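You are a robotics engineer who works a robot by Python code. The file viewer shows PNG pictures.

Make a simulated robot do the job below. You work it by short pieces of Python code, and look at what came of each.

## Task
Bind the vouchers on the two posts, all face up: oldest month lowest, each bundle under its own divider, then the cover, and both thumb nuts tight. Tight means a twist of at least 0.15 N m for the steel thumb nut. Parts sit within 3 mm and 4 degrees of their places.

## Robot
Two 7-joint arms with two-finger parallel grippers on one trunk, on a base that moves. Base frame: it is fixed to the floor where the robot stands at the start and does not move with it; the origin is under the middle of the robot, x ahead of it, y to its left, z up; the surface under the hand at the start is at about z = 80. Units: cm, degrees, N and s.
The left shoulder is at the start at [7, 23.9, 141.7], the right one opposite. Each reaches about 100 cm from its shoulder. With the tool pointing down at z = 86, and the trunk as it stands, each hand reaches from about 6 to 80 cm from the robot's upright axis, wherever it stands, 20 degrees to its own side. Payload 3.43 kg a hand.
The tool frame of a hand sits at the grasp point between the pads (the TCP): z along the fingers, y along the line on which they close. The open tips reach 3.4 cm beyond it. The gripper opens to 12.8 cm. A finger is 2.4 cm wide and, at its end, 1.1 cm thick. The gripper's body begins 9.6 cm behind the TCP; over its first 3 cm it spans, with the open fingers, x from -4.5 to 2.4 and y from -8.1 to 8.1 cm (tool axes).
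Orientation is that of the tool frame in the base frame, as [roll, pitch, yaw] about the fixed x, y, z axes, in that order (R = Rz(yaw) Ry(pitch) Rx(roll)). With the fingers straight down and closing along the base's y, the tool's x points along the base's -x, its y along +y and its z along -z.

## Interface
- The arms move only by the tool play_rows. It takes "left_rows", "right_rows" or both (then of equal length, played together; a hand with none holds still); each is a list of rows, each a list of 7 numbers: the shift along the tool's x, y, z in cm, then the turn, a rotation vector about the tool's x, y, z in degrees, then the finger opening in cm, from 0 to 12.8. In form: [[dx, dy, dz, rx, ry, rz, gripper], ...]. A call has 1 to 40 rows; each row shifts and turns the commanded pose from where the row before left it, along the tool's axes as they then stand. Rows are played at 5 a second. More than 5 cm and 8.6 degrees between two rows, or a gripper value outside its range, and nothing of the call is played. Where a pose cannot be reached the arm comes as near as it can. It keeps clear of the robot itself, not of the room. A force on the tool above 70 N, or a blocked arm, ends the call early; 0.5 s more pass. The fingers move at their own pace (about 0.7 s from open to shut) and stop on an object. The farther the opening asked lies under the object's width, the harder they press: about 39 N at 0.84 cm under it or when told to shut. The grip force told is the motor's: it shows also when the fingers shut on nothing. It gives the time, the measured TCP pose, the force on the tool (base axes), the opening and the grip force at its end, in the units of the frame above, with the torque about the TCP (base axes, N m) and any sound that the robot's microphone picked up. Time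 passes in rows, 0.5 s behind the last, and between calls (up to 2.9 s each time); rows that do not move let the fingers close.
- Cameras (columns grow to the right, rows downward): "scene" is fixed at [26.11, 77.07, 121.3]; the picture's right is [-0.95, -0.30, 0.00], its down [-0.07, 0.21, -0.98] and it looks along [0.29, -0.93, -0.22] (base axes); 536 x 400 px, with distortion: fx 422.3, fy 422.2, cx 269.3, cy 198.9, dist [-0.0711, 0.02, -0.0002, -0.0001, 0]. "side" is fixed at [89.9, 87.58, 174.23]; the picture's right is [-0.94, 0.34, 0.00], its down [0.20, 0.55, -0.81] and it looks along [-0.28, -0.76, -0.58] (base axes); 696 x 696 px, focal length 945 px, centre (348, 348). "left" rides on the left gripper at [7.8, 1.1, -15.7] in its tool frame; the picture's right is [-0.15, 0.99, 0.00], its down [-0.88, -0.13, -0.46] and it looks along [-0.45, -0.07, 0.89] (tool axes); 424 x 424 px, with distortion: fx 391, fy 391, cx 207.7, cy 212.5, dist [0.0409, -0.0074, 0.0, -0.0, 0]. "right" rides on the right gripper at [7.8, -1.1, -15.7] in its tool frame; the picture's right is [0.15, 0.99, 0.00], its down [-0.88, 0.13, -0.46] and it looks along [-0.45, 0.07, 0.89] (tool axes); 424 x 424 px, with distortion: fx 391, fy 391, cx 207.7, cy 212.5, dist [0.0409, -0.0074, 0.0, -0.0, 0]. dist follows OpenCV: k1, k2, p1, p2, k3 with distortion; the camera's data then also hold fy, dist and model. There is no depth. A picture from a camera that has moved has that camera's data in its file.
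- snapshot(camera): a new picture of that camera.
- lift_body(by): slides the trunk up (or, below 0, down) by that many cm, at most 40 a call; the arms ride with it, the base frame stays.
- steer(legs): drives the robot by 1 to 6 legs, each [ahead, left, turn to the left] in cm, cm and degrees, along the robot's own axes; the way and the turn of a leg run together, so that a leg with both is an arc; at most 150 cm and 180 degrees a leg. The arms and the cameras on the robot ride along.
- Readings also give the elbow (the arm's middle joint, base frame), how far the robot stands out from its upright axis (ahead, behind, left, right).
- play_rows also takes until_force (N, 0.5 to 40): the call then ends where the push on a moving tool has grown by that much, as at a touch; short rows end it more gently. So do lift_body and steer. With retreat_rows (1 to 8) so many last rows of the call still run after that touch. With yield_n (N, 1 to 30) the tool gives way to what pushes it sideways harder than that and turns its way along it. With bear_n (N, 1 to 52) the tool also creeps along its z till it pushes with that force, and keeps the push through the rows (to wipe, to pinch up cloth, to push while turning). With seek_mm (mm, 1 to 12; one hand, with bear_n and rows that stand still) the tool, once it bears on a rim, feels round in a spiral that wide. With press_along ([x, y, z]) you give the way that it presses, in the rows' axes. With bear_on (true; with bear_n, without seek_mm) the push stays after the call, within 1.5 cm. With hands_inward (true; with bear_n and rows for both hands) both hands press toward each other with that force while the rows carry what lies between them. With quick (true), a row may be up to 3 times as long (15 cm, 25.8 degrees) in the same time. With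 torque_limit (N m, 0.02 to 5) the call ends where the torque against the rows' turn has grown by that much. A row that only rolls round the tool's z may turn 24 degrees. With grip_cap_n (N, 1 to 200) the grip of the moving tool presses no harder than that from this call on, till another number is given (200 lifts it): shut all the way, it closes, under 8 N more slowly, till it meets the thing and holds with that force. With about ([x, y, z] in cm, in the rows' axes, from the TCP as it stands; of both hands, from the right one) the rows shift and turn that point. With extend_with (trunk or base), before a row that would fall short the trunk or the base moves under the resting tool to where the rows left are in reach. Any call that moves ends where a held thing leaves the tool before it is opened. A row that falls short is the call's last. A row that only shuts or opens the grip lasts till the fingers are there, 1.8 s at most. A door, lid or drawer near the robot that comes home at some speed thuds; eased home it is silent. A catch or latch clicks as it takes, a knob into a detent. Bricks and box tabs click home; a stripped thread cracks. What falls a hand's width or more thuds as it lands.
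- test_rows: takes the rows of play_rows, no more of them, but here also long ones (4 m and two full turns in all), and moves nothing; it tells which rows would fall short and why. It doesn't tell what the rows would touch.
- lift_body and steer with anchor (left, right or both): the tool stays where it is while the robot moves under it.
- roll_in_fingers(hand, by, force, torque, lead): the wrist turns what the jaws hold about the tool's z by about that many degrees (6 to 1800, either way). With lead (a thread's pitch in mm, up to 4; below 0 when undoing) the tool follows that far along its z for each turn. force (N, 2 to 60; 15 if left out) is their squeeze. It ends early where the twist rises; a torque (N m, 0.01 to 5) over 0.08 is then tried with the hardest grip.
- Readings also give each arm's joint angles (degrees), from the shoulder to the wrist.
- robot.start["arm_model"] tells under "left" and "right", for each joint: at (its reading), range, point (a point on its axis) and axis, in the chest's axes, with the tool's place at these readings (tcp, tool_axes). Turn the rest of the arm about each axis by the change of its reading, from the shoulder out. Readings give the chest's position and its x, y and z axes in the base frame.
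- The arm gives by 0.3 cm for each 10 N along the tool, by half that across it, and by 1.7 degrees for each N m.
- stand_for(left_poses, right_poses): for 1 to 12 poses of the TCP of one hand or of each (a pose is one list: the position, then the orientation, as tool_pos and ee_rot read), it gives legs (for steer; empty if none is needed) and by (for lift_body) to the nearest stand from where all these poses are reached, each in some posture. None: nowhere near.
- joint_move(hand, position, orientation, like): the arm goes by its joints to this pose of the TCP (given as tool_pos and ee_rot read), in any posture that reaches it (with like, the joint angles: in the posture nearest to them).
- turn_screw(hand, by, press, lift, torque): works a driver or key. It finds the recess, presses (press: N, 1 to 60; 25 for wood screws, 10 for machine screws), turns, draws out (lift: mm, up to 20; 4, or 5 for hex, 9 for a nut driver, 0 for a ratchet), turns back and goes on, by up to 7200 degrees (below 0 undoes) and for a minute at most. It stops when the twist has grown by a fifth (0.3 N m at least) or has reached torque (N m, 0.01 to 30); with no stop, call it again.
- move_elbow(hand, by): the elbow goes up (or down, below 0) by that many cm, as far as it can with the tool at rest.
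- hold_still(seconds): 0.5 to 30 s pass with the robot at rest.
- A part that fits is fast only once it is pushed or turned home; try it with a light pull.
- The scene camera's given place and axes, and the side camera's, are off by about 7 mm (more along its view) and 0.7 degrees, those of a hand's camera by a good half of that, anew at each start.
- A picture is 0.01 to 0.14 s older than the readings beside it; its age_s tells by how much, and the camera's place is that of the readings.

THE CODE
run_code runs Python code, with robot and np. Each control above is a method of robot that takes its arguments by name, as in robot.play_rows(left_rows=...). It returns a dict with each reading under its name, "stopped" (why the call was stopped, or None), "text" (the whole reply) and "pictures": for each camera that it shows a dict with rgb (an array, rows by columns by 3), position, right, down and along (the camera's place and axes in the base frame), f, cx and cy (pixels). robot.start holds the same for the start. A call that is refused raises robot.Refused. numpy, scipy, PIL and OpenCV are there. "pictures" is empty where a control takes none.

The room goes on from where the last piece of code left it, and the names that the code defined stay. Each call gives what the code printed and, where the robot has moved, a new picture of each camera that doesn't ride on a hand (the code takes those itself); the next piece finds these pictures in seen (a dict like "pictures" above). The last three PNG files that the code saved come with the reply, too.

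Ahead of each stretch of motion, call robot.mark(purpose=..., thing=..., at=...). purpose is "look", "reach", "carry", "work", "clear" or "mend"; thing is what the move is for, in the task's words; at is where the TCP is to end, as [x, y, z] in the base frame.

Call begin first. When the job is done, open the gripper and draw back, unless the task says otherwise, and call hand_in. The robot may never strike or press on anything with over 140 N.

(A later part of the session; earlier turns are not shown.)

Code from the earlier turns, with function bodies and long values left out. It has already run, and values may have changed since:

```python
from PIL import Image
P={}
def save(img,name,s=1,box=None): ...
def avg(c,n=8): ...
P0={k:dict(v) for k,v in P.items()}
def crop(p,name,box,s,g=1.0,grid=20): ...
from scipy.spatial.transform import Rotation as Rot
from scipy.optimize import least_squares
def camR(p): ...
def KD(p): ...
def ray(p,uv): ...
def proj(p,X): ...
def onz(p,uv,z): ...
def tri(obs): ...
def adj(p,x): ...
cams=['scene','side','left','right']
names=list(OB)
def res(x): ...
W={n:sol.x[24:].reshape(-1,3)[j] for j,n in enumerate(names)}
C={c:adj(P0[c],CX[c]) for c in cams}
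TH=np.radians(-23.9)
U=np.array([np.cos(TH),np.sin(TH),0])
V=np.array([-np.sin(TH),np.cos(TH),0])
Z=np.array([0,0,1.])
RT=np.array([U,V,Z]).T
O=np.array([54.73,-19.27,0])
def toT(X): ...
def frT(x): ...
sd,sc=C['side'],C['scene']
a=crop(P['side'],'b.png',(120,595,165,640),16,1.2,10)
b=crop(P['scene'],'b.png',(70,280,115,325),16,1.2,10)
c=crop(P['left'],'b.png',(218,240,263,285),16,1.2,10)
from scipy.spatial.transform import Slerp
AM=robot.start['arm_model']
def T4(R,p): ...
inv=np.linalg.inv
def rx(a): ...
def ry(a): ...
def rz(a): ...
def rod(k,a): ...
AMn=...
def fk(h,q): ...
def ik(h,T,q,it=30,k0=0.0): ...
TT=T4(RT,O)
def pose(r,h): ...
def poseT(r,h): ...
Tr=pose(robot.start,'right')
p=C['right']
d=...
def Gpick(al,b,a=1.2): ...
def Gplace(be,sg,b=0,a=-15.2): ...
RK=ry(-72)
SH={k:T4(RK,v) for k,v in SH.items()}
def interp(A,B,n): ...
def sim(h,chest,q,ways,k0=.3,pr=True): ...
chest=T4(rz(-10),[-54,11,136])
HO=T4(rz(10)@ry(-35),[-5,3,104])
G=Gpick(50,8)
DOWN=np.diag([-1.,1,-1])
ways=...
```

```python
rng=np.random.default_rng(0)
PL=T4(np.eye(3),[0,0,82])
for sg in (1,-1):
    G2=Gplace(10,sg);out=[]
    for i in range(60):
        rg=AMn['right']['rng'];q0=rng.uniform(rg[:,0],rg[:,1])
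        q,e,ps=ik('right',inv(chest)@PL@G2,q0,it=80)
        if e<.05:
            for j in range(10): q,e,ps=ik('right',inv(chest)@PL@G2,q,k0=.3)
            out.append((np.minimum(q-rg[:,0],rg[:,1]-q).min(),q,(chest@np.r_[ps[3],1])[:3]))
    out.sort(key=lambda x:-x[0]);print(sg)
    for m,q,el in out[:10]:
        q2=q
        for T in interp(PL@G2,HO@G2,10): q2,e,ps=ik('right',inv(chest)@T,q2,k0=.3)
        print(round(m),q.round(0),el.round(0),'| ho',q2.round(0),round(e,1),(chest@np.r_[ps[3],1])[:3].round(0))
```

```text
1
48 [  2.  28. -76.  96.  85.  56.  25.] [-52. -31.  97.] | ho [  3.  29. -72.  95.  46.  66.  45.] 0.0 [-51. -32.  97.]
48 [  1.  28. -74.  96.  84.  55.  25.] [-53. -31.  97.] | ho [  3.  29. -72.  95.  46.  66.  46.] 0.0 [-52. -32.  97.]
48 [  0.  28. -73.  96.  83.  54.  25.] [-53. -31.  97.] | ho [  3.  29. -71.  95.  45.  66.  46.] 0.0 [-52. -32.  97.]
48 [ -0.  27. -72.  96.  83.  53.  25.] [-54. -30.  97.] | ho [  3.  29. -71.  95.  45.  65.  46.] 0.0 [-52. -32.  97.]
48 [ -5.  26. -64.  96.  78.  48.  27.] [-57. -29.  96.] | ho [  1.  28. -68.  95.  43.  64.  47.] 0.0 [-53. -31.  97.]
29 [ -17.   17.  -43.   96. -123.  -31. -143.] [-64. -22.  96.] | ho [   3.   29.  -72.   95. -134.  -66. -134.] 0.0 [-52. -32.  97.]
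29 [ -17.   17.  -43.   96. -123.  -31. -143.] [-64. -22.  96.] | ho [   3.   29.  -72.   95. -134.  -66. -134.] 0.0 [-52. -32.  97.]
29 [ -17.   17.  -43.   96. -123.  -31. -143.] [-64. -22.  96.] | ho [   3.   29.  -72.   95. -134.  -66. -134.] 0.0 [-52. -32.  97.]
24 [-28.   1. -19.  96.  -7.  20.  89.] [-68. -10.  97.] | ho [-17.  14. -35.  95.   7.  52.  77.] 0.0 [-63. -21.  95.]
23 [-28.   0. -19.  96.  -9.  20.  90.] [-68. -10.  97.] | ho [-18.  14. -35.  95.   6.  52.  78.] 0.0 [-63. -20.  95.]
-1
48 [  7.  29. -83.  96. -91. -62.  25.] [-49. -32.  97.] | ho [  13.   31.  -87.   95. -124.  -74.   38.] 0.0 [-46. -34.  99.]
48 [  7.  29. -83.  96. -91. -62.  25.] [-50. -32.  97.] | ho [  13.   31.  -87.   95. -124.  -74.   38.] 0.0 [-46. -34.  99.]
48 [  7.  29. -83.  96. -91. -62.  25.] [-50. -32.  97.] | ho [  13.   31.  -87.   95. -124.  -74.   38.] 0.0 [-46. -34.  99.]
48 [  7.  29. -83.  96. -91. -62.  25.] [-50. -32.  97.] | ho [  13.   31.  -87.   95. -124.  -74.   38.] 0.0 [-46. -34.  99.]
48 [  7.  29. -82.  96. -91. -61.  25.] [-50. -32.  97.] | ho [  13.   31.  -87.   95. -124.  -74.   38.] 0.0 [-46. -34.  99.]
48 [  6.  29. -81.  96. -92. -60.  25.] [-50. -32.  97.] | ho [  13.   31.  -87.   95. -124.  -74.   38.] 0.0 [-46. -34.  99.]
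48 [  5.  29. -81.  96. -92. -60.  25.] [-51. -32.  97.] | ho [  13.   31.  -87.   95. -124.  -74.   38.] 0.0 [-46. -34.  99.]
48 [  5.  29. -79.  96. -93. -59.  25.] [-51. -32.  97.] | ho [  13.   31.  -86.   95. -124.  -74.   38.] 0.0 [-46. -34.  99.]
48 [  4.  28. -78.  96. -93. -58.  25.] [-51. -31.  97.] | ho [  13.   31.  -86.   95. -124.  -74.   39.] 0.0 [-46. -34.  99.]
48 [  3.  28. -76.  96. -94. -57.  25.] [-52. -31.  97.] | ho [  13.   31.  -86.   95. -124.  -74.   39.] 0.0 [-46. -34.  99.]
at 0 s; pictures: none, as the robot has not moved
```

```python
qa=np.array(AM['right']['at']);qb=np.array([3,29,-72,95,46,66,45.])
for st in [(-58,13,42),(-56,12,45)]:
    ch=T4(rz(st[2]),[st[0],st[1],141.7]);print(st)
    A=fk('right',qa)[0][:3,3];B=fk('right',qb)[0][:3,3];d=(B-A)/np.linalg.norm(B-A)
    for t in np.linspace(0,1,11):
        F,ps,_=fk('right',qa+(qb-qa)*t);x=F[:3,3]-A
        F=ch@F
        print(round(t,1),'tcp',F[:3,3].round(0),'z',F[:3,2],'dev %.0f'%np.linalg.norm(x-d*(x@d)),'elb',(ch@np.r_[ps[3],1])[:3].round(0),'wr',(ch@np.r_[ps[5],1])[:3].round(0))
    F,ps,_=fk('left',AM['left']['at']);print('left',(ch@F)[:3,3],(ch@np.r_[ps[3],1])[:3])
```

```text
(-58, 13, 42)
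0.0 tcp [  1.  11. 123.] z [ 0.  0. -1.] dev 0 elb [ -9.  -7. 174.] wr [  1.  11. 147.]
0.1 tcp [  6.  10. 120.] z [ 0.08  0.24 -0.97] dev 5 elb [ -7. -15. 169.] wr [  4.   4. 143.]
0.2 tcp [ 10.   9. 117.] z [ 0.16  0.44 -0.88] dev 11 elb [ -6. -21. 162.] wr [  6.  -1. 138.]
0.3 tcp [ 12.   8. 112.] z [ 0.23  0.6  -0.77] dev 15 elb [ -6. -26. 155.] wr [  6.  -6. 131.]
0.4 tcp [ 11.   8. 107.] z [ 0.29  0.72 -0.63] dev 19 elb [ -6. -29. 147.] wr [  5.  -9. 122.]
0.5 tcp [  9.  10. 102.] z [ 0.33  0.82 -0.47] dev 22 elb [ -7. -31. 138.] wr [  2.  -9. 114.]
0.6 tcp [ 5. 14. 98.] z [ 0.34  0.89 -0.3 ] dev 23 elb [ -9. -30. 129.] wr [ -3.  -7. 105.]
0.7 tcp [-1. 19. 95.] z [ 0.33  0.94 -0.11] dev 21 elb [-12. -28. 121.] wr [-9. -3. 98.]
0.8 tcp [-9. 25. 95.] z [0.31 0.95 0.1 ] dev 17 elb [-15. -24. 114.] wr [-16.   2.  92.]
0.9 tcp [-18.  31.  97.] z [0.27 0.9  0.33] dev 9 elb [-19. -18. 107.] wr [-25.   9.  89.]
1.0 tcp [-28.  35. 101.] z [0.23 0.8  0.56] dev 0 elb [-23. -12. 103.] wr [-33.  17.  88.]
left [-12.34  58.46 116.4 ] [-44.22  70.03 139.98]
(-56, 12, 45)
0.0 tcp [  3.  13. 123.] z [ 0.  0. -1.] dev 0 elb [ -6.  -6. 174.] wr [  3.  13. 147.]
0.1 tcp [  8.  12. 120.] z [ 0.07  0.25 -0.97] dev 5 elb [ -4. -13. 169.] wr [  6.   7. 143.]
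0.2 tcp [ 12.  11. 117.] z [ 0.13  0.45 -0.88] dev 11 elb [ -2. -19. 162.] wr [  9.   1. 138.]
0.3 tcp [ 14.  11. 112.] z [ 0.2   0.61 -0.77] dev 15 elb [ -2. -24. 155.] wr [  9.  -4. 131.]
0.4 tcp [ 14.  11. 107.] z [ 0.25  0.74 -0.63] dev 19 elb [ -2. -28. 147.] wr [  8.  -6. 122.]
0.5 tcp [ 11.  13. 102.] z [ 0.28  0.83 -0.47] dev 22 elb [ -3. -29. 138.] wr [  5.  -7. 114.]
0.6 tcp [ 7. 16. 98.] z [ 0.29  0.91 -0.3 ] dev 23 elb [ -5. -29. 129.] wr [ -0.  -5. 105.]
0.7 tcp [ 0. 21. 95.] z [ 0.28  0.95 -0.11] dev 21 elb [ -8. -26. 121.] wr [-6. -2. 98.]
0.8 tcp [-8. 26. 95.] z [0.26 0.96 0.1 ] dev 17 elb [-11. -23. 114.] wr [-14.   4.  92.]
0.9 tcp [-17.  32.  97.] z [0.22 0.92 0.33] dev 9 elb [-15. -17. 107.] wr [-22.  10.  89.]
1.0 tcp [-27.  36. 101.] z [0.19 0.81 0.56] dev 0 elb [-20. -11. 103.] wr [-31.  17.  88.]
left [-12.78  59.79 116.4 ] [-45.22  69.67 139.98]
at 0 s; pictures: none, as the robot has not moved
```

```python
ch=T4(rz(42),[-58,12,141.7])
def pathcost(qm,pr=False):
    c=[];Fs=[fk('right',qa+(qm-qa)*t) for t in np.linspace(0,1,9)]
    pts_=np.array([(ch@F)[:3,3] for F,_,_ in Fs])
    c+=list(np.linalg.norm(np.diff(pts_,axis=0),axis=1)*1.0)
    c+=list(np.maximum(0,np.minimum(119-pts_[:,2],pts_[:,0]+22))*3)
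    c+=list(np.maximum(0,pts_[:,0]-6)*3)
    c+=list((qm-qb)*.12)
    c+=[max(0,qm[1]-68),max(0,25-qm[5]),max(0,qm[3]-136)]
    if pr:
        for (F,ps,_),x in zip(Fs,pts_):print(x.round(0),(ch@F)[:3,2],'elb',(ch@np.r_[ps[3],1])[:3].round(0),'wr',(ch@np.r_[ps[5],1])[:3].round(0),'rob',F[:3,3].round(0))
    return np.array(c)
s=least_squares(pathcost,(qa+qb)/2);qm=s.x;print(qm.round(0));pathcost(qm,True)
chest=T4(rz(-10),[-54,11,141.7])
print((chest@fk('right',qm)[0]).round(2),chest@np.r_[fk('right',qm)[1][3],1])
G2=Gplace(10,1)
sim('right',chest,qm,[('ho',HO@G2),('pl',PL@G2)]*2)
```

```text
[ -1.  57. -47. 128.  84.  73.  45.]
[  1.  10. 123.] [ 0.  0. -1.] elb [ -9.  -8. 174.] wr [  1.  10. 147.] rob [ 42. -41. -18.]
[  3.  12. 121.] [ 0.04  0.31 -0.95] elb [ -7. -15. 169.] wr [  2.   4. 143.] rob [ 45. -41. -21.]
[  5.  14. 120.] [ 0.1   0.58 -0.81] elb [ -6. -22. 163.] wr [  2.  -0. 139.] rob [ 48. -41. -22.]
[  6.  15. 119.] [ 0.18  0.78 -0.6 ] elb [ -6. -27. 156.] wr [  2.  -3. 133.] rob [ 50. -40. -23.]
[  6.  17. 119.] [ 0.27  0.9  -0.35] elb [ -6. -30. 148.] wr [ -0.  -4. 127.] rob [ 51. -39. -23.]
[  6.  18. 120.] [ 0.36  0.93 -0.07] elb [ -7. -32. 140.] wr [ -3.  -4. 121.] rob [ 51. -38. -22.]
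[  4.  19. 120.] [0.46 0.86 0.19] elb [ -8. -31. 132.] wr [ -7.  -1. 116.] rob [ 51. -37. -21.]
[  2.  19. 121.] [0.56 0.71 0.41] elb [-10. -29. 124.] wr [-11.   2. 111.] rob [ 49. -35. -20.]
[ -1.  19. 122.] [0.66 0.5  0.56] elb [-13. -26. 116.] wr [-16.   7. 109.] rob [ 47. -33. -20.]
[[  0.05  -0.6    0.8  -13.43]
 [  0.95  -0.21  -0.22 -30.15]
 [  0.3    0.77   0.56 121.85]
 [  0.     0.     0.     1.  ]] [-56.03 -47.81 116.22   1.  ]
ho [ -1.  23. -63.  82.  35.  69.  57.] err 0.00 elb [-54. -27. 101.] minv -46 wr [-35.  -7.  82.]
pl [-11.  18. -52.  83.  57.  42.  44.] err 0.00 elb [-59. -23. 101.] minv -27 wr [-38.  -4.  82.]
ho [ -2.  22. -62.  82.  33.  68.  58.] err 0.00 elb [-54. -27. 101.] minv -27 wr [-35.  -7.  82.]
pl [-11.  18. -51.  83.  56.  42.  45.] err 0.00 elb [-59. -23. 101.] minv -27 wr [-38.  -4.  82.]
at 0 s; pictures: none, as the robot has not moved
```

```python
ch=T4(rz(42),[-54,11,141.7])
def pathcost(qm,pr=False):
    c=[];Fs=[fk('right',qa+(qm-qa)*t) for t in np.linspace(0,1,9)]
    pts_=np.array([(ch@F)[:3,3] for F,_,_ in Fs])
    c+=list(np.linalg.norm(np.diff(pts_,axis=0),axis=1)*1.0)
    c+=list(np.maximum(0,np.minimum(117-pts_[:,2],pts_[:,0]+22))*3)
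    c+=list(np.maximum(0,pts_[:,0]-8)*3)
    c+=list((qm-qb)*.12)
    c+=[3*max(0,qm[1]-30),max(0,25-qm[5]),max(0,qm[3]-136)]
    if pr:
        for (F,ps,_),x in zip(Fs,pts_):print(x.round(0),(ch@F)[:3,2],'elb',(ch@np.r_[ps[3],1])[:3].round(0),'wr',(ch@np.r_[ps[5],1])[:3].round(0),'cam',(ch@F@[7.8,-1.1,-15.7,1])[:3].round(0))
    return np.array(c)
qm=least_squares(pathcost,qm).x;print(qm.round(0));pathcost(qm,True)
def leg(r,u,v,hd):
    x,y,h=r['robot x, y, heading'];g=frT([u,v,0]);th=hd-23.9-h
    d=rz(-(h+th/2))@(g-[x,y,0])/np.sinc(np.radians(th)/2/np.pi);return [round(float(d[0]),1),round(float(d[1]),1),round(float(th),1)]
L1=leg(robot.start,-54,11,42);print(L1)
robot.mark(purpose='reach',thing='January bundle',at=frT((ch@fk('right',qa)[0])[:3,3]).round(1).tolist())
r=robot.steer(legs=[L1]);print(r['text'])
```

```text
[ -8.  30. -34. 127.  81.  67.  45.]
[  5.   9. 123.] [ 0.  0. -1.] elb [ -5.  -9. 174.] wr [  5.   9. 147.] cam [ -1.   3. 139.]
[  6.  11. 120.] [ 0.01  0.35 -0.94] elb [ -2. -18. 167.] wr [  6.   3. 142.] cam [  1.   1. 133.]
[  8.  14. 118.] [ 0.05  0.64 -0.77] elb [ -1. -25. 159.] wr [  6.  -1. 136.] cam [  0.   1. 127.]
[  8.  17. 117.] [ 0.13  0.85 -0.52] elb [ -1. -30. 149.] wr [  5.  -3. 130.] cam [ -1.   2. 122.]
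[  8.  19. 117.] [ 0.25  0.94 -0.22] elb [ -3. -33. 139.] wr [  2.  -3. 123.] cam [ -3.   5. 117.]
[  7.  20. 118.] [0.39 0.92 0.07] elb [ -6. -33. 128.] wr [ -2.  -1. 116.] cam [ -6.   9. 115.]
[  6.  21. 119.] [0.55 0.77 0.32] elb [-10. -30. 118.] wr [ -7.   3. 111.] cam [ -9.  13. 113.]
[  4.  21. 120.] [0.7  0.53 0.48] elb [-16. -25. 110.] wr [-12.   8. 108.] cam [-12.  18. 114.]
[  1.  20. 120.] [0.82 0.23 0.52] elb [-22. -19. 104.] wr [-18.  15. 108.] cam [-16.  22. 116.]
[11.9, 11.0, 18.4]
time_s: 2.4
left_tool_pos: [70.73, 36.56, 115.89]
left_ee_rot: [180.0, -0.1, -161.2]
left_ft_force: [-0.1, -0.2, -0.3]
left_torque: [-0.03, 0.01, 0.0]
left_finger_gap: 12.8
left_gripper_force: 0.0
left_joint angles: [87.3, 16.5, -88.9, 84.1, -92.7, 90.1, -112.4]
left_elbow: [45.43, 59.85, 139.79]
right_tool_pos: [63.91, -12.25, 122.58]
right_ee_rot: [179.7, -0.1, -161.2]
right_ft_force: [0.4, -0.4, 1.3]
right_torque: [-0.03, 0.01, 0.02]
right_finger_gap: 12.8
right_gripper_force: 0.1
right_joint angles: [-22.0, 146.7, -8.2, 128.9, 126.0, -33.7, 26.8]
right_elbow: [47.53, -24.79, 173.19]
trunk travel left (down, up): [-89.7, 4.3]
robot x, y, heading: [10.12, 13.34, 18.7]
stands out: [70.4, 29.9, 39.6, 56.2]
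chest position: [10.51, 12.78, 141.68]
chest axes: [[0.9465, 0.3226, -0.0037], [-0.3226, 0.9465, 0.0016], [0.0041, -0.0004, 1.0]]
at 2 s; pictures: scene, side
```

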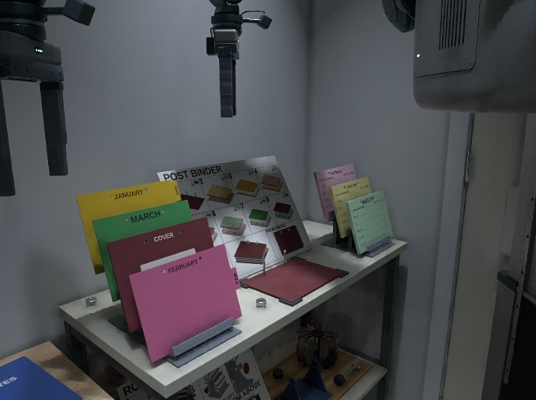

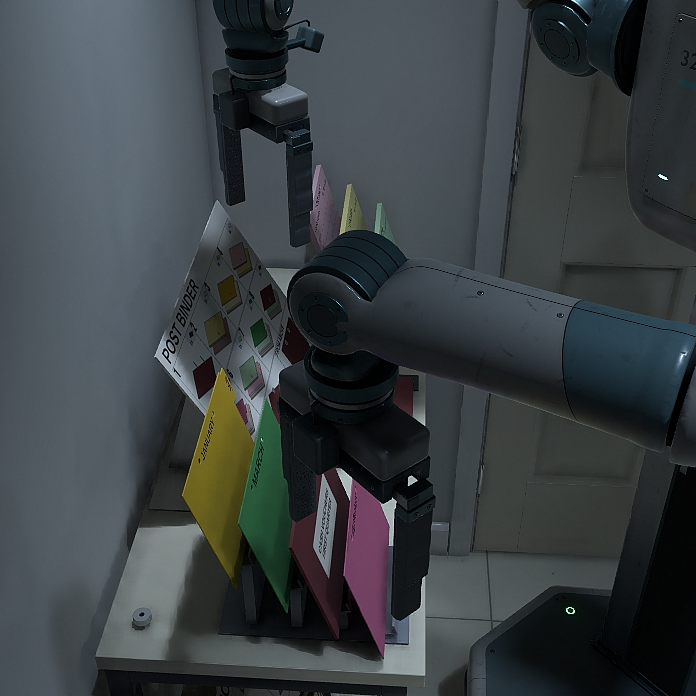

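```python
P1={c:avg(c,6) for c in ['left','right']};r1=r
crop(P1['right'],'a.png',(0,0,424,340),3.4,1.5);crop(P1['left'],'b.png',(0,0,424,340),2,1.5)
def chestT(r): return T4(np.array(r['chest axes']).T,r['chest position'])
print(chestT(r)@fk('right',r['right_joint angles'])[0],pose(r,'right'))
F=chestT(r)@fk('right',qm)[0]
robot.mark(purpose='reach',thing='January bundle',at=F[:3,3].round(1).tolist())
r=robot.joint_move(hand='right',position=F[:3,3].tolist(),orientation=Rot.from_matrix(F[:3,:3]).as_euler('xyz',degrees=True).tolist(),like=qm.tolist());print(r['text'])
```

```text
[[ -0.95  -0.32  -0.    63.43]
 [ -0.32   0.95   0.   -12.27]
 [  0.     0.    -1.   122.93]
 [  0.     0.     0.     1.  ]] [[ -0.95  -0.32  -0.    63.91]
 [ -0.32   0.95   0.   -12.25]
 [  0.     0.01  -1.   122.58]
 [  0.     0.     0.     1.  ]]
Traceback (most recent call last):
  File "code12", line 8, in <module>
    r=robot.joint_move(hand='right',position=F[:3,3].tolist(),orientation=Rot.from_matrix(F[:3,:3]).as_euler('xyz',degrees=True).tolist(),like=qm.tolist());print(r['text'])
Refused: it found no way there; nothing moved
at 2 s; pictures: scene, side, a.png, b.png
```

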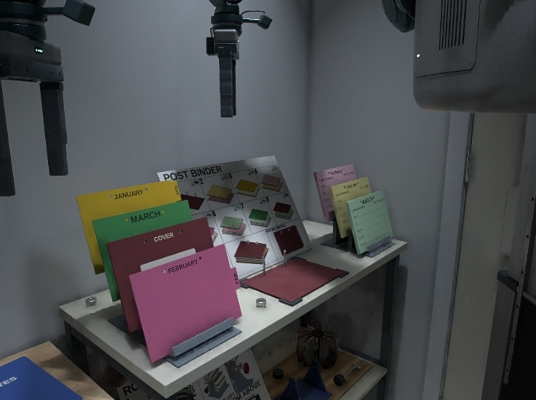

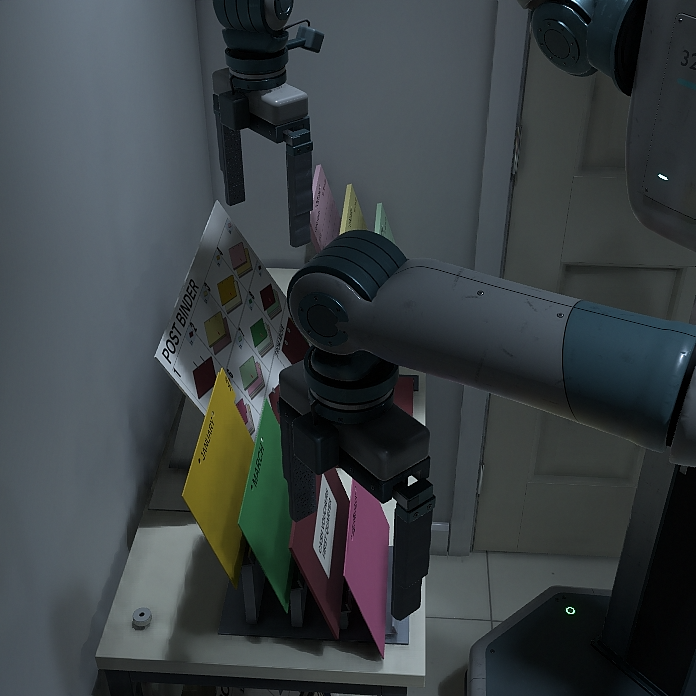

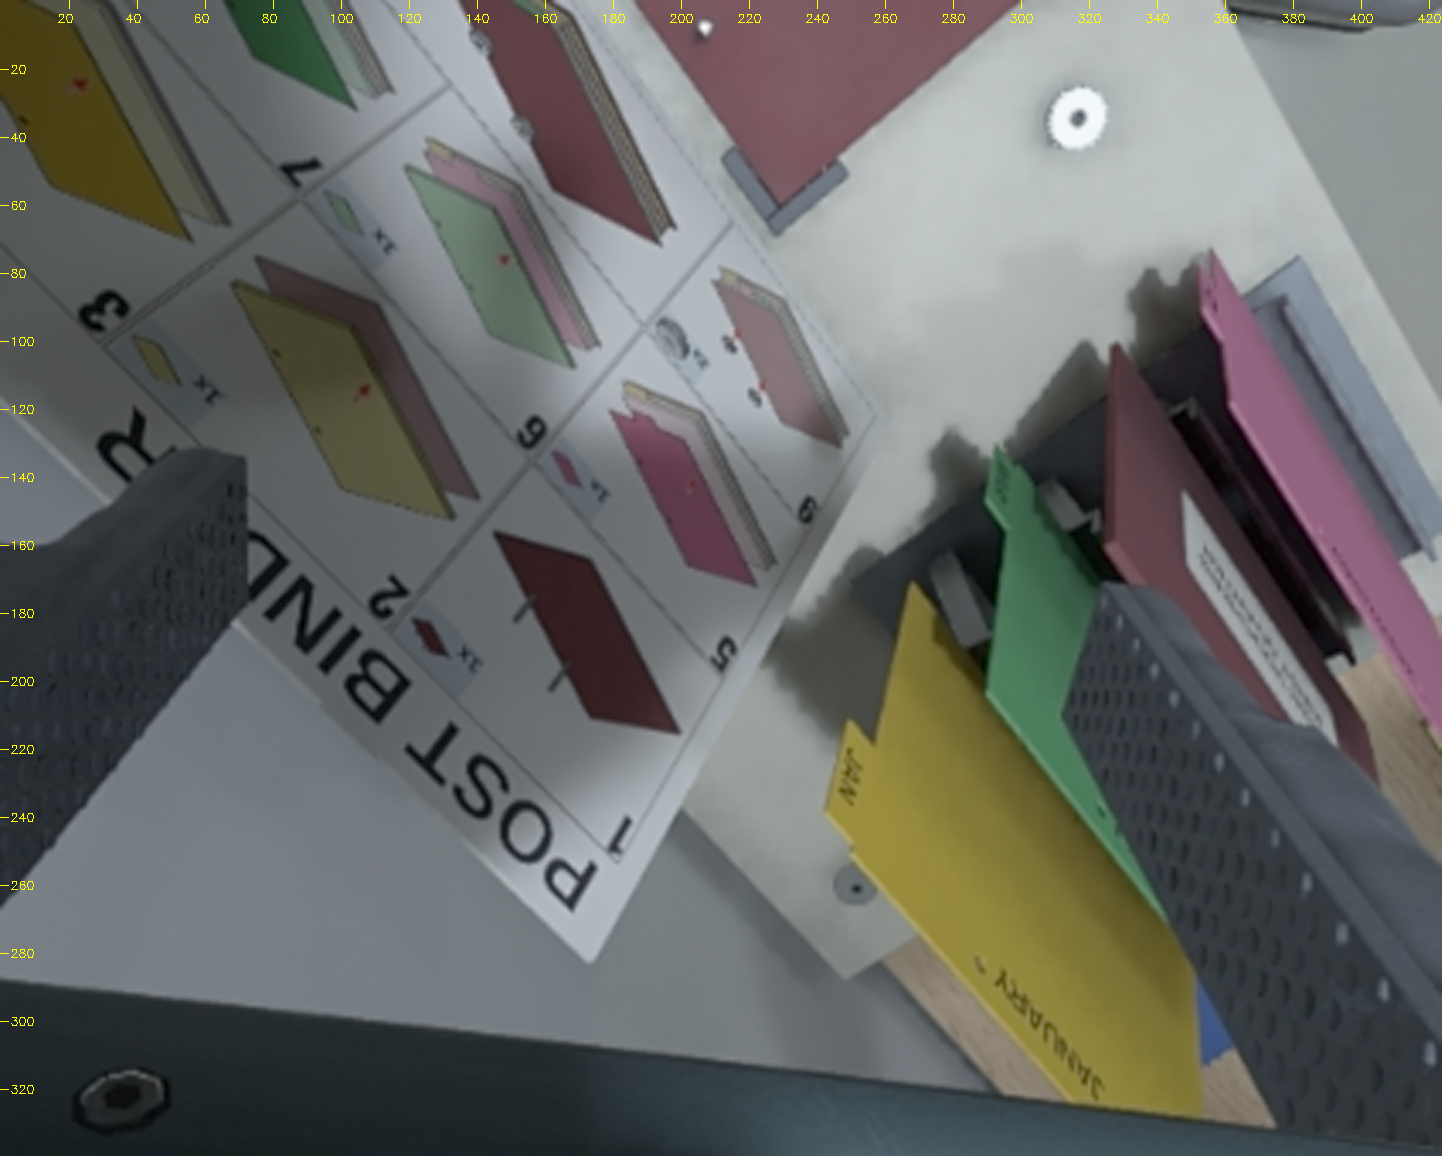

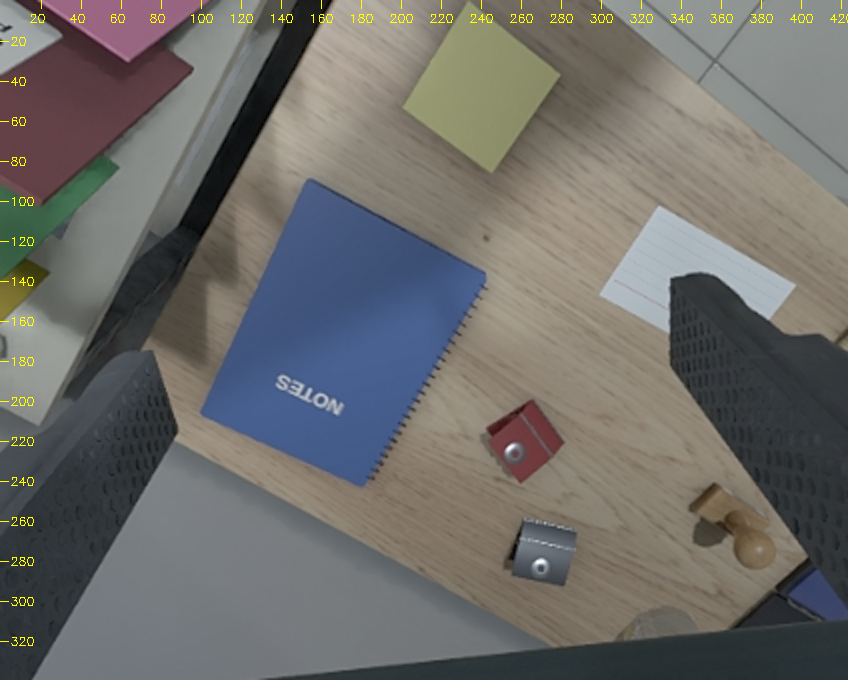

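```python
def rows_of(A,Ts,g):
    out=[];g=np.broadcast_to(g,len(Ts))
    for T,gi in zip(Ts,g):
        D=inv(A)@T;out.append([*map(float,D[:3,3]),*map(float,Rot.from_matrix(D[:3,:3]).as_rotvec(degrees=True)),float(gi)]);A=T
    return out
def dist(A,B):
    D=inv(A)@B;return np.linalg.norm(D[:3,3]),np.degrees(Rot.from_matrix(D[:3,:3]).magnitude())
chW=T4(rz(-10),[-54,11,141.7])
A=pose(r,'right')
for sg in (1,-1):
    B=chestT(r)@inv(chW)@HO@Gplace(10,sg)
    print(sg,dist(A,B),robot.test_rows(right_rows=rows_of(A,interp(A,B,30),12.8))['text'])
print(robot.test_rows(right_rows=rows_of(A,interp(A,F,30),12.8))['text'])
```

```text
1 (np.float64(46.61451873378318), np.float64(129.95308679045294)) right hand would fall short: row 15, 16, 17, 18, 19, 20, 21, 22, 23, 24, 25, 26, 27, 28, 29, 30 (row 15: joint 1 at its end (1 is at the shoulder); short by 1.1 cm and 3.0 degrees; another posture of the arm reaches the last pose; with extend_with the robot looks for a place from which the rows are in reach)
-1 (np.float64(46.61451873378318), np.float64(156.88780806227643)) right hand would fall short: row 4, 5, 6, 7, 8, 9, 10, 11, 12, 13, 14, 15, 16, 17, 18, 19, 20, 21, 22, 23, 24, 25, 26, 27, 28, 29, 30 (row 4: joint 4 at its end (1 is at the shoulder); short by 0.8 cm and 3.0 degrees; another posture of the arm reaches the last pose; with extend_with the robot looks for a place from which the rows are in reach)
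every row is in reach
at 2 s; pictures: scene, side
```

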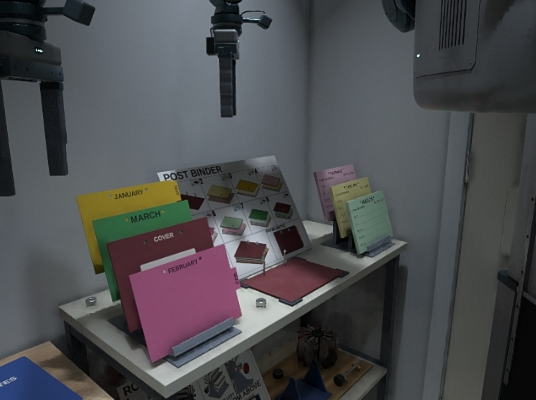

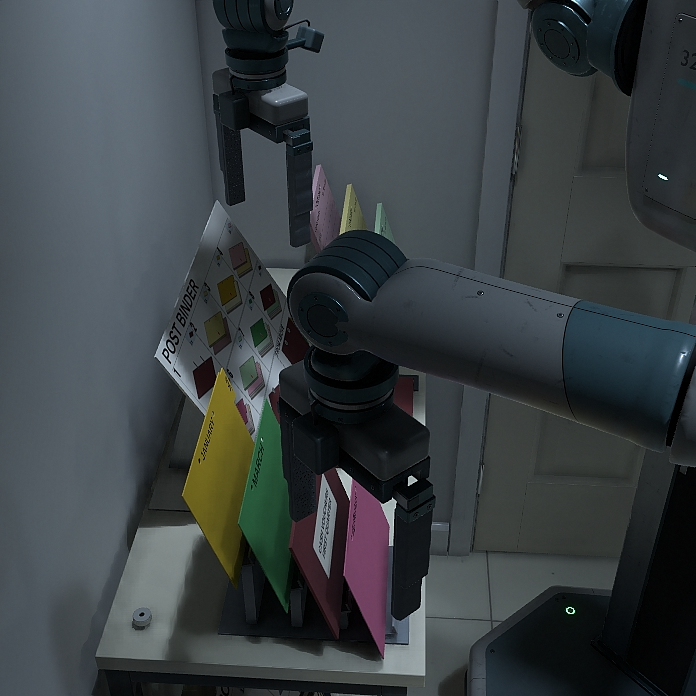

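```python
qa=np.array(r['right_joint angles']);corr=inv(chestT(r)@fk('right',qa)[0])@A
path=[chestT(r)@fk('right',qa+(qm-qa)*t)[0]@corr for t in np.linspace(0,1,21)[1:]]
B=chestT(r)@inv(chW)@HO@G2;B2=chestT(r)@inv(chW)@PL@G2
full=path+interp(path[-1],B,10)+interp(B,B2,6)
print(robot.test_rows(right_rows=rows_of(A,full,12.8))['text'])
q=qa
for i,T in enumerate(full):
    q,e,ps=ik('right',inv(chestT(r))@T@inv(corr),q,k0=.1)
    if i%3==2:print(i,q.round(0),round(e,1))
```

```text
every row is in reach
2 [-19. 125. -10. 129. 112. -23.  36.] 0.0
5 [-16. 110. -16. 128. 102.  -6.  42.] 0.0
8 [-23.  96. -14. 128. 103.  15.  38.] 0.0
11 [-19.  72. -14. 128. 100.  21.  35.] 0.0
14 [-17.  52. -17. 127.  90.  32.  40.] 0.0
17 [-14.  33. -21. 127.  81.  46.  45.] 0.0
20 [-14.  23. -27. 123.  68.  57.  53.] 0.0
23 [-14.  25. -38. 110.  51.  62.  61.] 0.0
26 [-10.  24. -48.  96.  37.  65.  63.] 0.0
29 [ -6.  20. -55.  82.  27.  66.  62.] 0.0
32 [-11.  19. -51.  82.  36.  53.  58.] 0.0
35 [-15.  14. -44.  83.  47.  37.  49.] 0.0
at 2 s; pictures: scene, side
```

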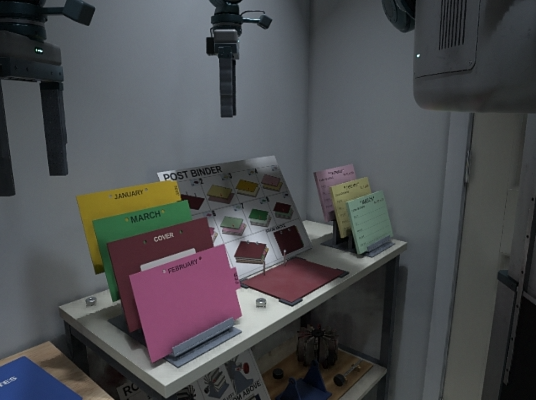

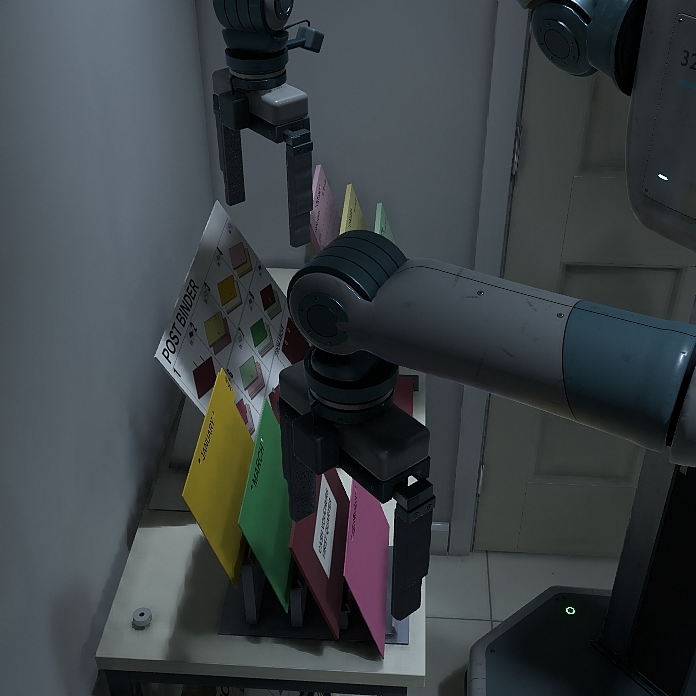

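```python
def boxpts(lo,hi,st=1.0):
    ax=[np.linspace(l,h,max(2,int(np.ceil((h-l)/st))+1)) for l,h in zip(lo,hi)]
    g=np.stack(np.meshgrid(*ax,indexing='ij'),-1).reshape(-1,3)
    return g[(np.isclose(g,lo)|np.isclose(g,hi)).any(1)]
def handboxes(h,g):
    s=1 if h=='left' else -1
    return {'tip':[([-1.2,g/2,0],[1.2,g/2+1.1,3.4]),([-1.2,-g/2-1.1,0],[1.2,-g/2,3.4])],
     'fin':[([-1.2,g/2,-9.6],[1.2,g/2+1.8,0]),([-1.2,-g/2-1.8,-9.6],[1.2,-g/2,0])],
     'body':[([-4.5,-8.1,-16],[2.6,8.1,-9.6]),([-4.6,-4.6,-29],[4.6,4.6,-16]),([4.5,s*1.1-2.3,-20],[11,s*1.1+2.3,-14.5])]}
_hp={}
def handpts(h,g):
    k=(h,round(g,1))
    if k not in _hp:_hp[k]={n:np.vstack([boxpts(lo,hi,.8 if n!='body' else 1.3) for lo,hi in b]) for n,b in handboxes(h,g).items()}
    return _hp[k]
THK={'jb':.8,'fb':.8,'mb':.8,'jd':.1,'fd':.1,'md':.1,'cv':.35}
def sheetbox(k):
    e=.3 if k=='cv' else 0;tab=1.3 if k[1]=='d' else 0
    return [-13.6-e,-10.5-e-tab,-THK[k]/2],[1.2+e,10.5+e,THK[k]/2]
left_in_rack=list(SH)
def obstacles(skip=()):
    I=np.eye(4)
    ob={'table':(I,[-16,-45,0],[23,45,79.8]),'wallB':(I,[24.5,-100,0],[50,200,300]),'wallR':(I,[-200,-80,0],[50,-46,300]),
        'card':(T4(ry(-60),[3,0,80]),[0,-21.2,-.6],[30.6,21.2,0]),'posts':(I,[-.3,-4.3,79],[.3,4.3,85]),'desk':(I,[-35,48,0],[23,150,78])}
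    for k in SH:
        if k in left_in_rack and k not in skip: ob[k]=(SH[k],*sheetbox(k))
        if k not in skip or k not in left_in_rack:
            ob['back'+k]=(SH[k],[-14.2,-7.5,-THK[k]/2-.5],[-3.5,7.5,-THK[k]/2]);ob['lip'+k]=(SH[k],[-14.2,-7.5,0],[-11.3,7.5,1.6])
    return ob
def bdist(X,T,lo,hi):
    Y=(X-T[:3,3])@T[:3,:3];d=np.maximum(np.array(lo)-Y,Y-np.array(hi));return (np.linalg.norm(np.maximum(d,0),axis=1)+np.minimum(d.max(1),0)).min()
def clear(h,Ts,g,skip=(),held=None,other=None,lim=3):
    g=np.broadcast_to(g,len(Ts));best={}
    for i,(T,gi) in enumerate(zip(Ts,g)):
        ob=obstacles(skip)
        if other is not None:
            oh='left' if h=='right' else 'right';To=other[0][min(i,len(other[0])-1)]
            for n,b in handboxes(oh,other[1]).items():
                for j,(lo,hi) in enumerate(b):ob['o'+n+str(j)]=(To,lo,hi)
        parts=dict(handpts(h,gi))
        if held: Gi=inv(held[1]);parts['sheet']=boxpts(*sheetbox(held[0]))@Gi[:3,:3].T+Gi[:3,3]
        for pn,X in parts.items():
            X=X@T[:3,:3].T+T[:3,3]
            for on,o in ob.items():
                d=bdist(X,*o)
                if d<lim and d<best.get((pn,on),(1e9,))[0]:best[(pn,on)]=(round(float(d),1),i)
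    print(h,'clearance',best)
WAIT=HO@G2@T4(np.eye(3),[0,0,-6])
B=chestT(r)@inv(chW)@WAIT
path=[chestT(r)@fk('right',qa+(qm-qa)*t)[0]@corr for t in np.linspace(0,1,21)[1:]]
path=path[:18]+interp(path[17],B,11)
rows=rows_of(A,path,np.linspace(12.8,3.5,len(path)));print(np.array([[np.linalg.norm(x[:3]),np.linalg.norm(x[3:6])] for x in rows]).max(0))
print(robot.test_rows(right_rows=rows_of(A,path+interp(B,B2,6),3))['text'])
clear('right',[inv(TT)@T for T in path],[x[6] for x in rows],lim=8)
```

```text
[3.71 8.82]
every row is in reach
right clearance {('tip', 'card'): (6.9, 7), ('tip', 'jd'): (4.2, 8), ('fin', 'card'): (7.7, 7), ('fin', 'jd'): (5.0, 10), ('body', 'md'): (5.6, 17), ('body', 'jd'): (7.6, 15), ('body', 'cv'): (3.6, 19), ('body', 'fd'): (1.5, 22), ('fin', 'cv'): (6.4, 21), ('fin', 'fd'): (5.4, 22), ('body', 'backcv'): (6.9, 21), ('tip', 'cv'): (7.1, 22), ('body', 'backfd'): (5.0, 23), ('body', 'table'): (2.7, 26), ('tip', 'fd'): (6.7, 24), ('body', 'lipcv'): (7.0, 23), ('fin', 'backfd'): (7.8, 24), ('body', 'lipfd'): (5.1, 25)}
at 2 s; pictures: scene, side
```

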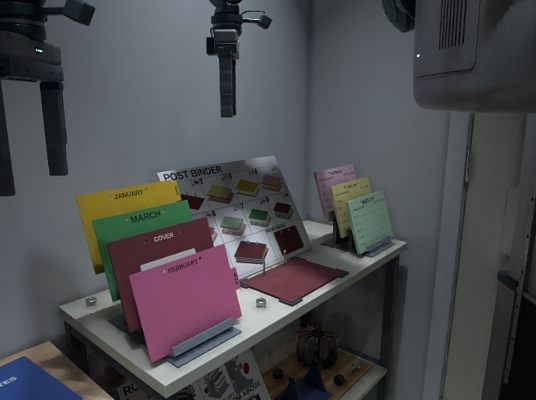

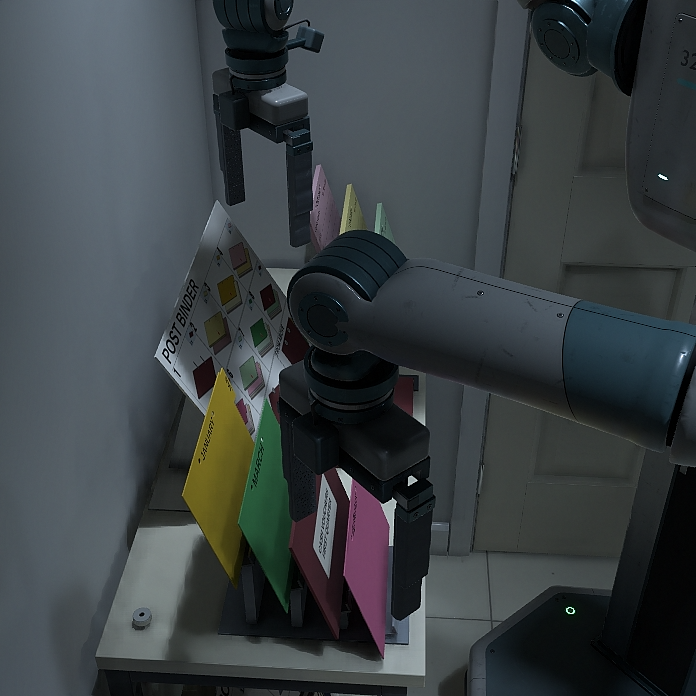

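```python
Bh=B.copy();Bh[2,3]+=15;Bh[:3,3]+=chestT(r)[:3,:3]@[6,-12,0]
path=[chestT(r)@fk('right',qa+(qm-qa)*t)[0]@corr for t in np.linspace(0,1,23)[1:]]
for i,T in enumerate(path):T[2,3]+=2.5*np.sin(np.pi*(i+1)/22)
path=path[:20]+interp(path[19],Bh,7)
rows=rows_of(A,path,np.linspace(12.8,3.5,len(path)));print(np.array([[np.linalg.norm(x[:3]),np.linalg.norm(x[3:6])] for x in rows]).max(0))
t=robot.test_rows(right_rows=rows_of(A,path+interp(Bh,B,6)+interp(B,B2,6),3))['text'];print(t)
clear('right',[inv(TT)@T for T in path],[x[6] for x in rows],lim=8)
def show(r):
    print('stopped',r['stopped'],'t',r['time_s'])
    for h in ('left','right'):
        print(h,'T',poseT(r,h)[:3,3],'F',np.array(r[h+'_ft_force'])@RT,'M',np.array(r[h+'_torque'])@RT,'gap',r[h+'_finger_gap'],'gf',r[h+'_gripper_force'],'q',np.round(r[h+'_joint angles']),'elb',toT(r[h+'_elbow']).round(0))
    ex={k:v for k,v in r.items() if k not in robot.start}
    if ex:print(ex)
if t.startswith('every'):
    robot.mark(purpose='reach',thing='January bundle',at=Bh[:3,3].round(1).tolist())
    r=robot.play_rows(right_rows=rows);show(r);print(r['text'],dist(pose(r,'right'),Bh))
```

```text
[3.04 8.03]
every row is in reach
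right clearance {('tip', 'jd'): (6.8, 9), ('fin', 'jd'): (7.7, 11), ('body', 'jd'): (7.9, 17), ('body', 'md'): (5.9, 20), ('body', 'cv'): (4.3, 22), ('body', 'fd'): (2.2, 26), ('fin', 'cv'): (7.9, 23), ('fin', 'fd'): (6.8, 26), ('body', 'backcv'): (7.9, 25), ('body', 'backfd'): (7.1, 26), ('body', 'table'): (6.9, 26)}
stopped None t 9.2
left T [ -7.97  57.57 115.72] F [-0.21 -0.75  0.1 ] M [ 0.01 -0.02  0.  ] gap 12.8 gf 0.1 q [  87.   16.  -89.   84.  -93.   90. -112.] elb [-41.  69. 140.]
right T [-12.1   24.75 106.89] F [-0.47 -0.43 -0.2 ] M [-0.01  0.01 -0.04] gap 3.5 gf 0.0 q [ -5.  46. -56. 108.  44.  62.  57.] elb [-13. -23. 110.]
{"right joints allow a turn about the tool's z of": [130.0, -310.0]}
time_s: 9.2
left_tool_pos: [70.77, 36.59, 115.72]
left_ee_rot: [180.0, -0.1, -161.2]
left_ft_force: [-0.5, -0.6, 0.1]
left_torque: [0.0, -0.02, 0.0]
left_finger_gap: 12.8
left_gripper_force: 0.1
left_joint angles: [87.3, 16.4, -88.9, 83.9, -92.7, 90.1, -112.5]
left_elbow: [45.43, 59.85, 139.79]
right_tool_pos: [53.69, 8.26, 106.89]
right_ee_rot: [55.6, 5.8, 137.2]
right_ft_force: [-0.6, -0.2, -0.2]
right_torque: [-0.01, 0.01, -0.04]
right_finger_gap: 3.5
right_gripper_force: 0.0
right_joint angles: [-4.7, 46.0, -56.3, 107.8, 44.1, 62.5, 57.3]
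right_elbow: [33.11, -35.32, 109.77]
right joints allow a turn about the tool's z of: [130.0, -310.0]
trunk travel left (down, up): [-89.7, 4.3]
robot x, y, heading: [10.13, 13.35, 18.7]
stands out: [70.4, 29.9, 39.7, 61.6]
chest position: [10.38, 12.73, 141.64]
chest axes: [[0.9464, 0.3228, -0.0032], [-0.3228, 0.9465, 0.001], [0.0033, 0.0001, 1.0]] (np.float64(0.24788987869732954), np.float64(0.3065367412998221))
at 9 s; pictures: scene, side
```

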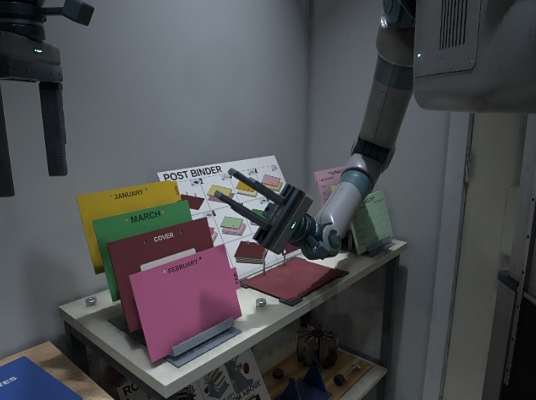

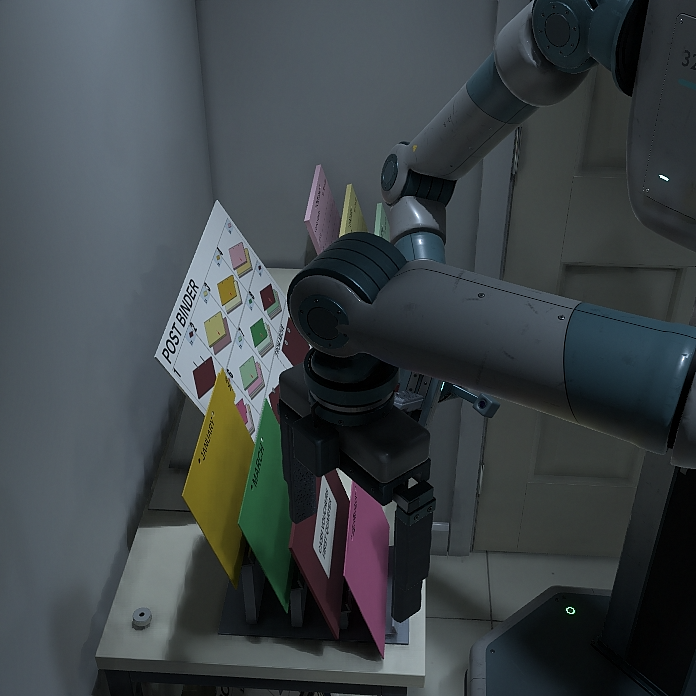

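```python
r=robot.move_elbow(hand='right',by=-9);show(r);print(r['stands out'])
```

```text
stopped None t 11.7
left T [ -8.13  57.66 115.83] F [-0.33 -0.25  0.  ] M [ 0.03 -0.01  0.01] gap 12.8 gf 0.0 q [  87.   16.  -89.   84.  -93.   90. -113.] elb [-41.  69. 140.]
right T [-12.19  24.77 106.8 ] F [0.  0.  0.3] M [ 0.03  0.01 -0.01] gap 3.5 gf 0.1 q [-27.   8.  -0. 108. -25.  52. 122.] elb [-41. -17. 102.]
[70.4, 29.9, 39.7, 35.4]
at 12 s; pictures: scene, side
```

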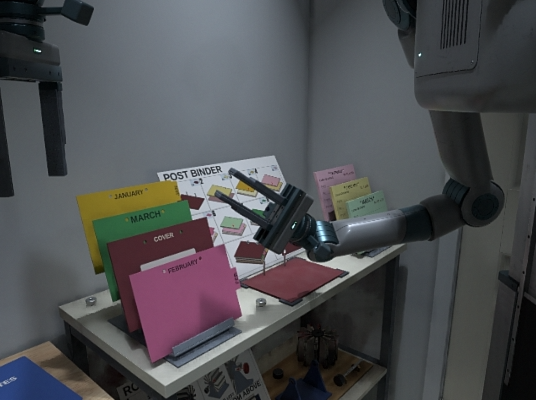

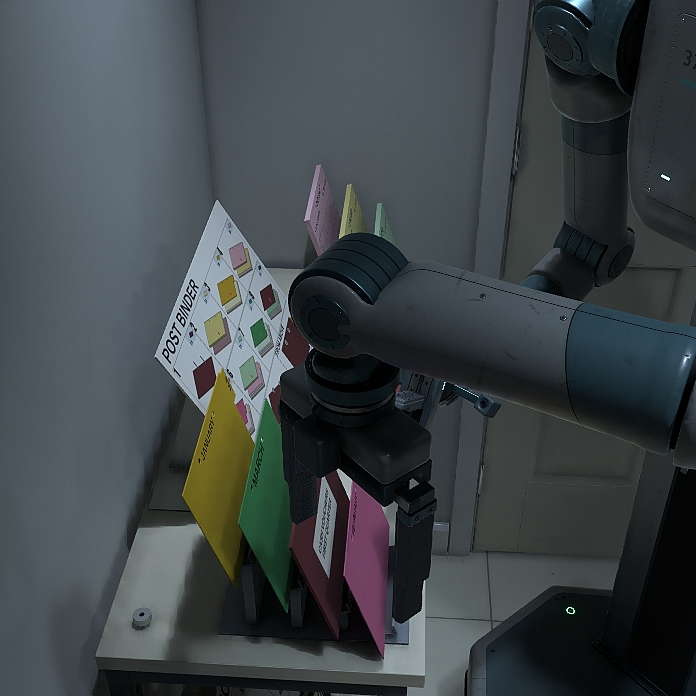

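```python
x,y,h=r['robot x, y, heading'];c0=toT([x,y,0]);th=-10-23.9-h
sw=[T4(np.eye(3),c0)@T4(rz(t),[0,0,0])@T4(np.eye(3),-c0) for t in np.linspace(0,th,20)]
for hh,g in (('left',12.8),('right',3.5)):clear(hh,[S@poseT(r,hh) for S in sw],g,lim=7)
robot.mark(purpose='reach',thing='January bundle',at=frT((sw[-1]@poseT(r,'left'))[:3,3]).round(1).tolist())
r=robot.steer(legs=[[0,0,float(th)]]);show(r);print(r['robot x, y, heading'])
P2={c:avg(c,6) for c in cams};r2=r
crop(P2['left'],'a.png',(0,0,424,340),3.4,1.5);crop(P2['right'],'b.png',(0,0,424,340),2,1.5)
```

```text
left clearance {('tip', 'jd'): (6.4, 8)}
right clearance {('body', 'fd'): (2.4, 0), ('body', 'cv'): (6.0, 0)}
stopped None t 14.6
left T [ 10.88   3.1  115.83] F [-0.5 -1.1  0.1] M [-0.04 -0.04  0.01] gap 12.8 gf 0.1 q [  87.   16.  -89.   84.  -93.   90. -113.] elb [  0.  35. 140.]
right T [-17.67 -13.62 106.96] F [ 0.24  0.44 -0.4 ] M [-0.02 -0.01  0.04] gap 3.5 gf 0.2 q [-27.   8.  -0. 108. -25.  52. 122.] elb [-68. -17. 102.]
[9.81, 12.93, -33.7]
at 15 s; pictures: scene, side, a.png, b.png
```

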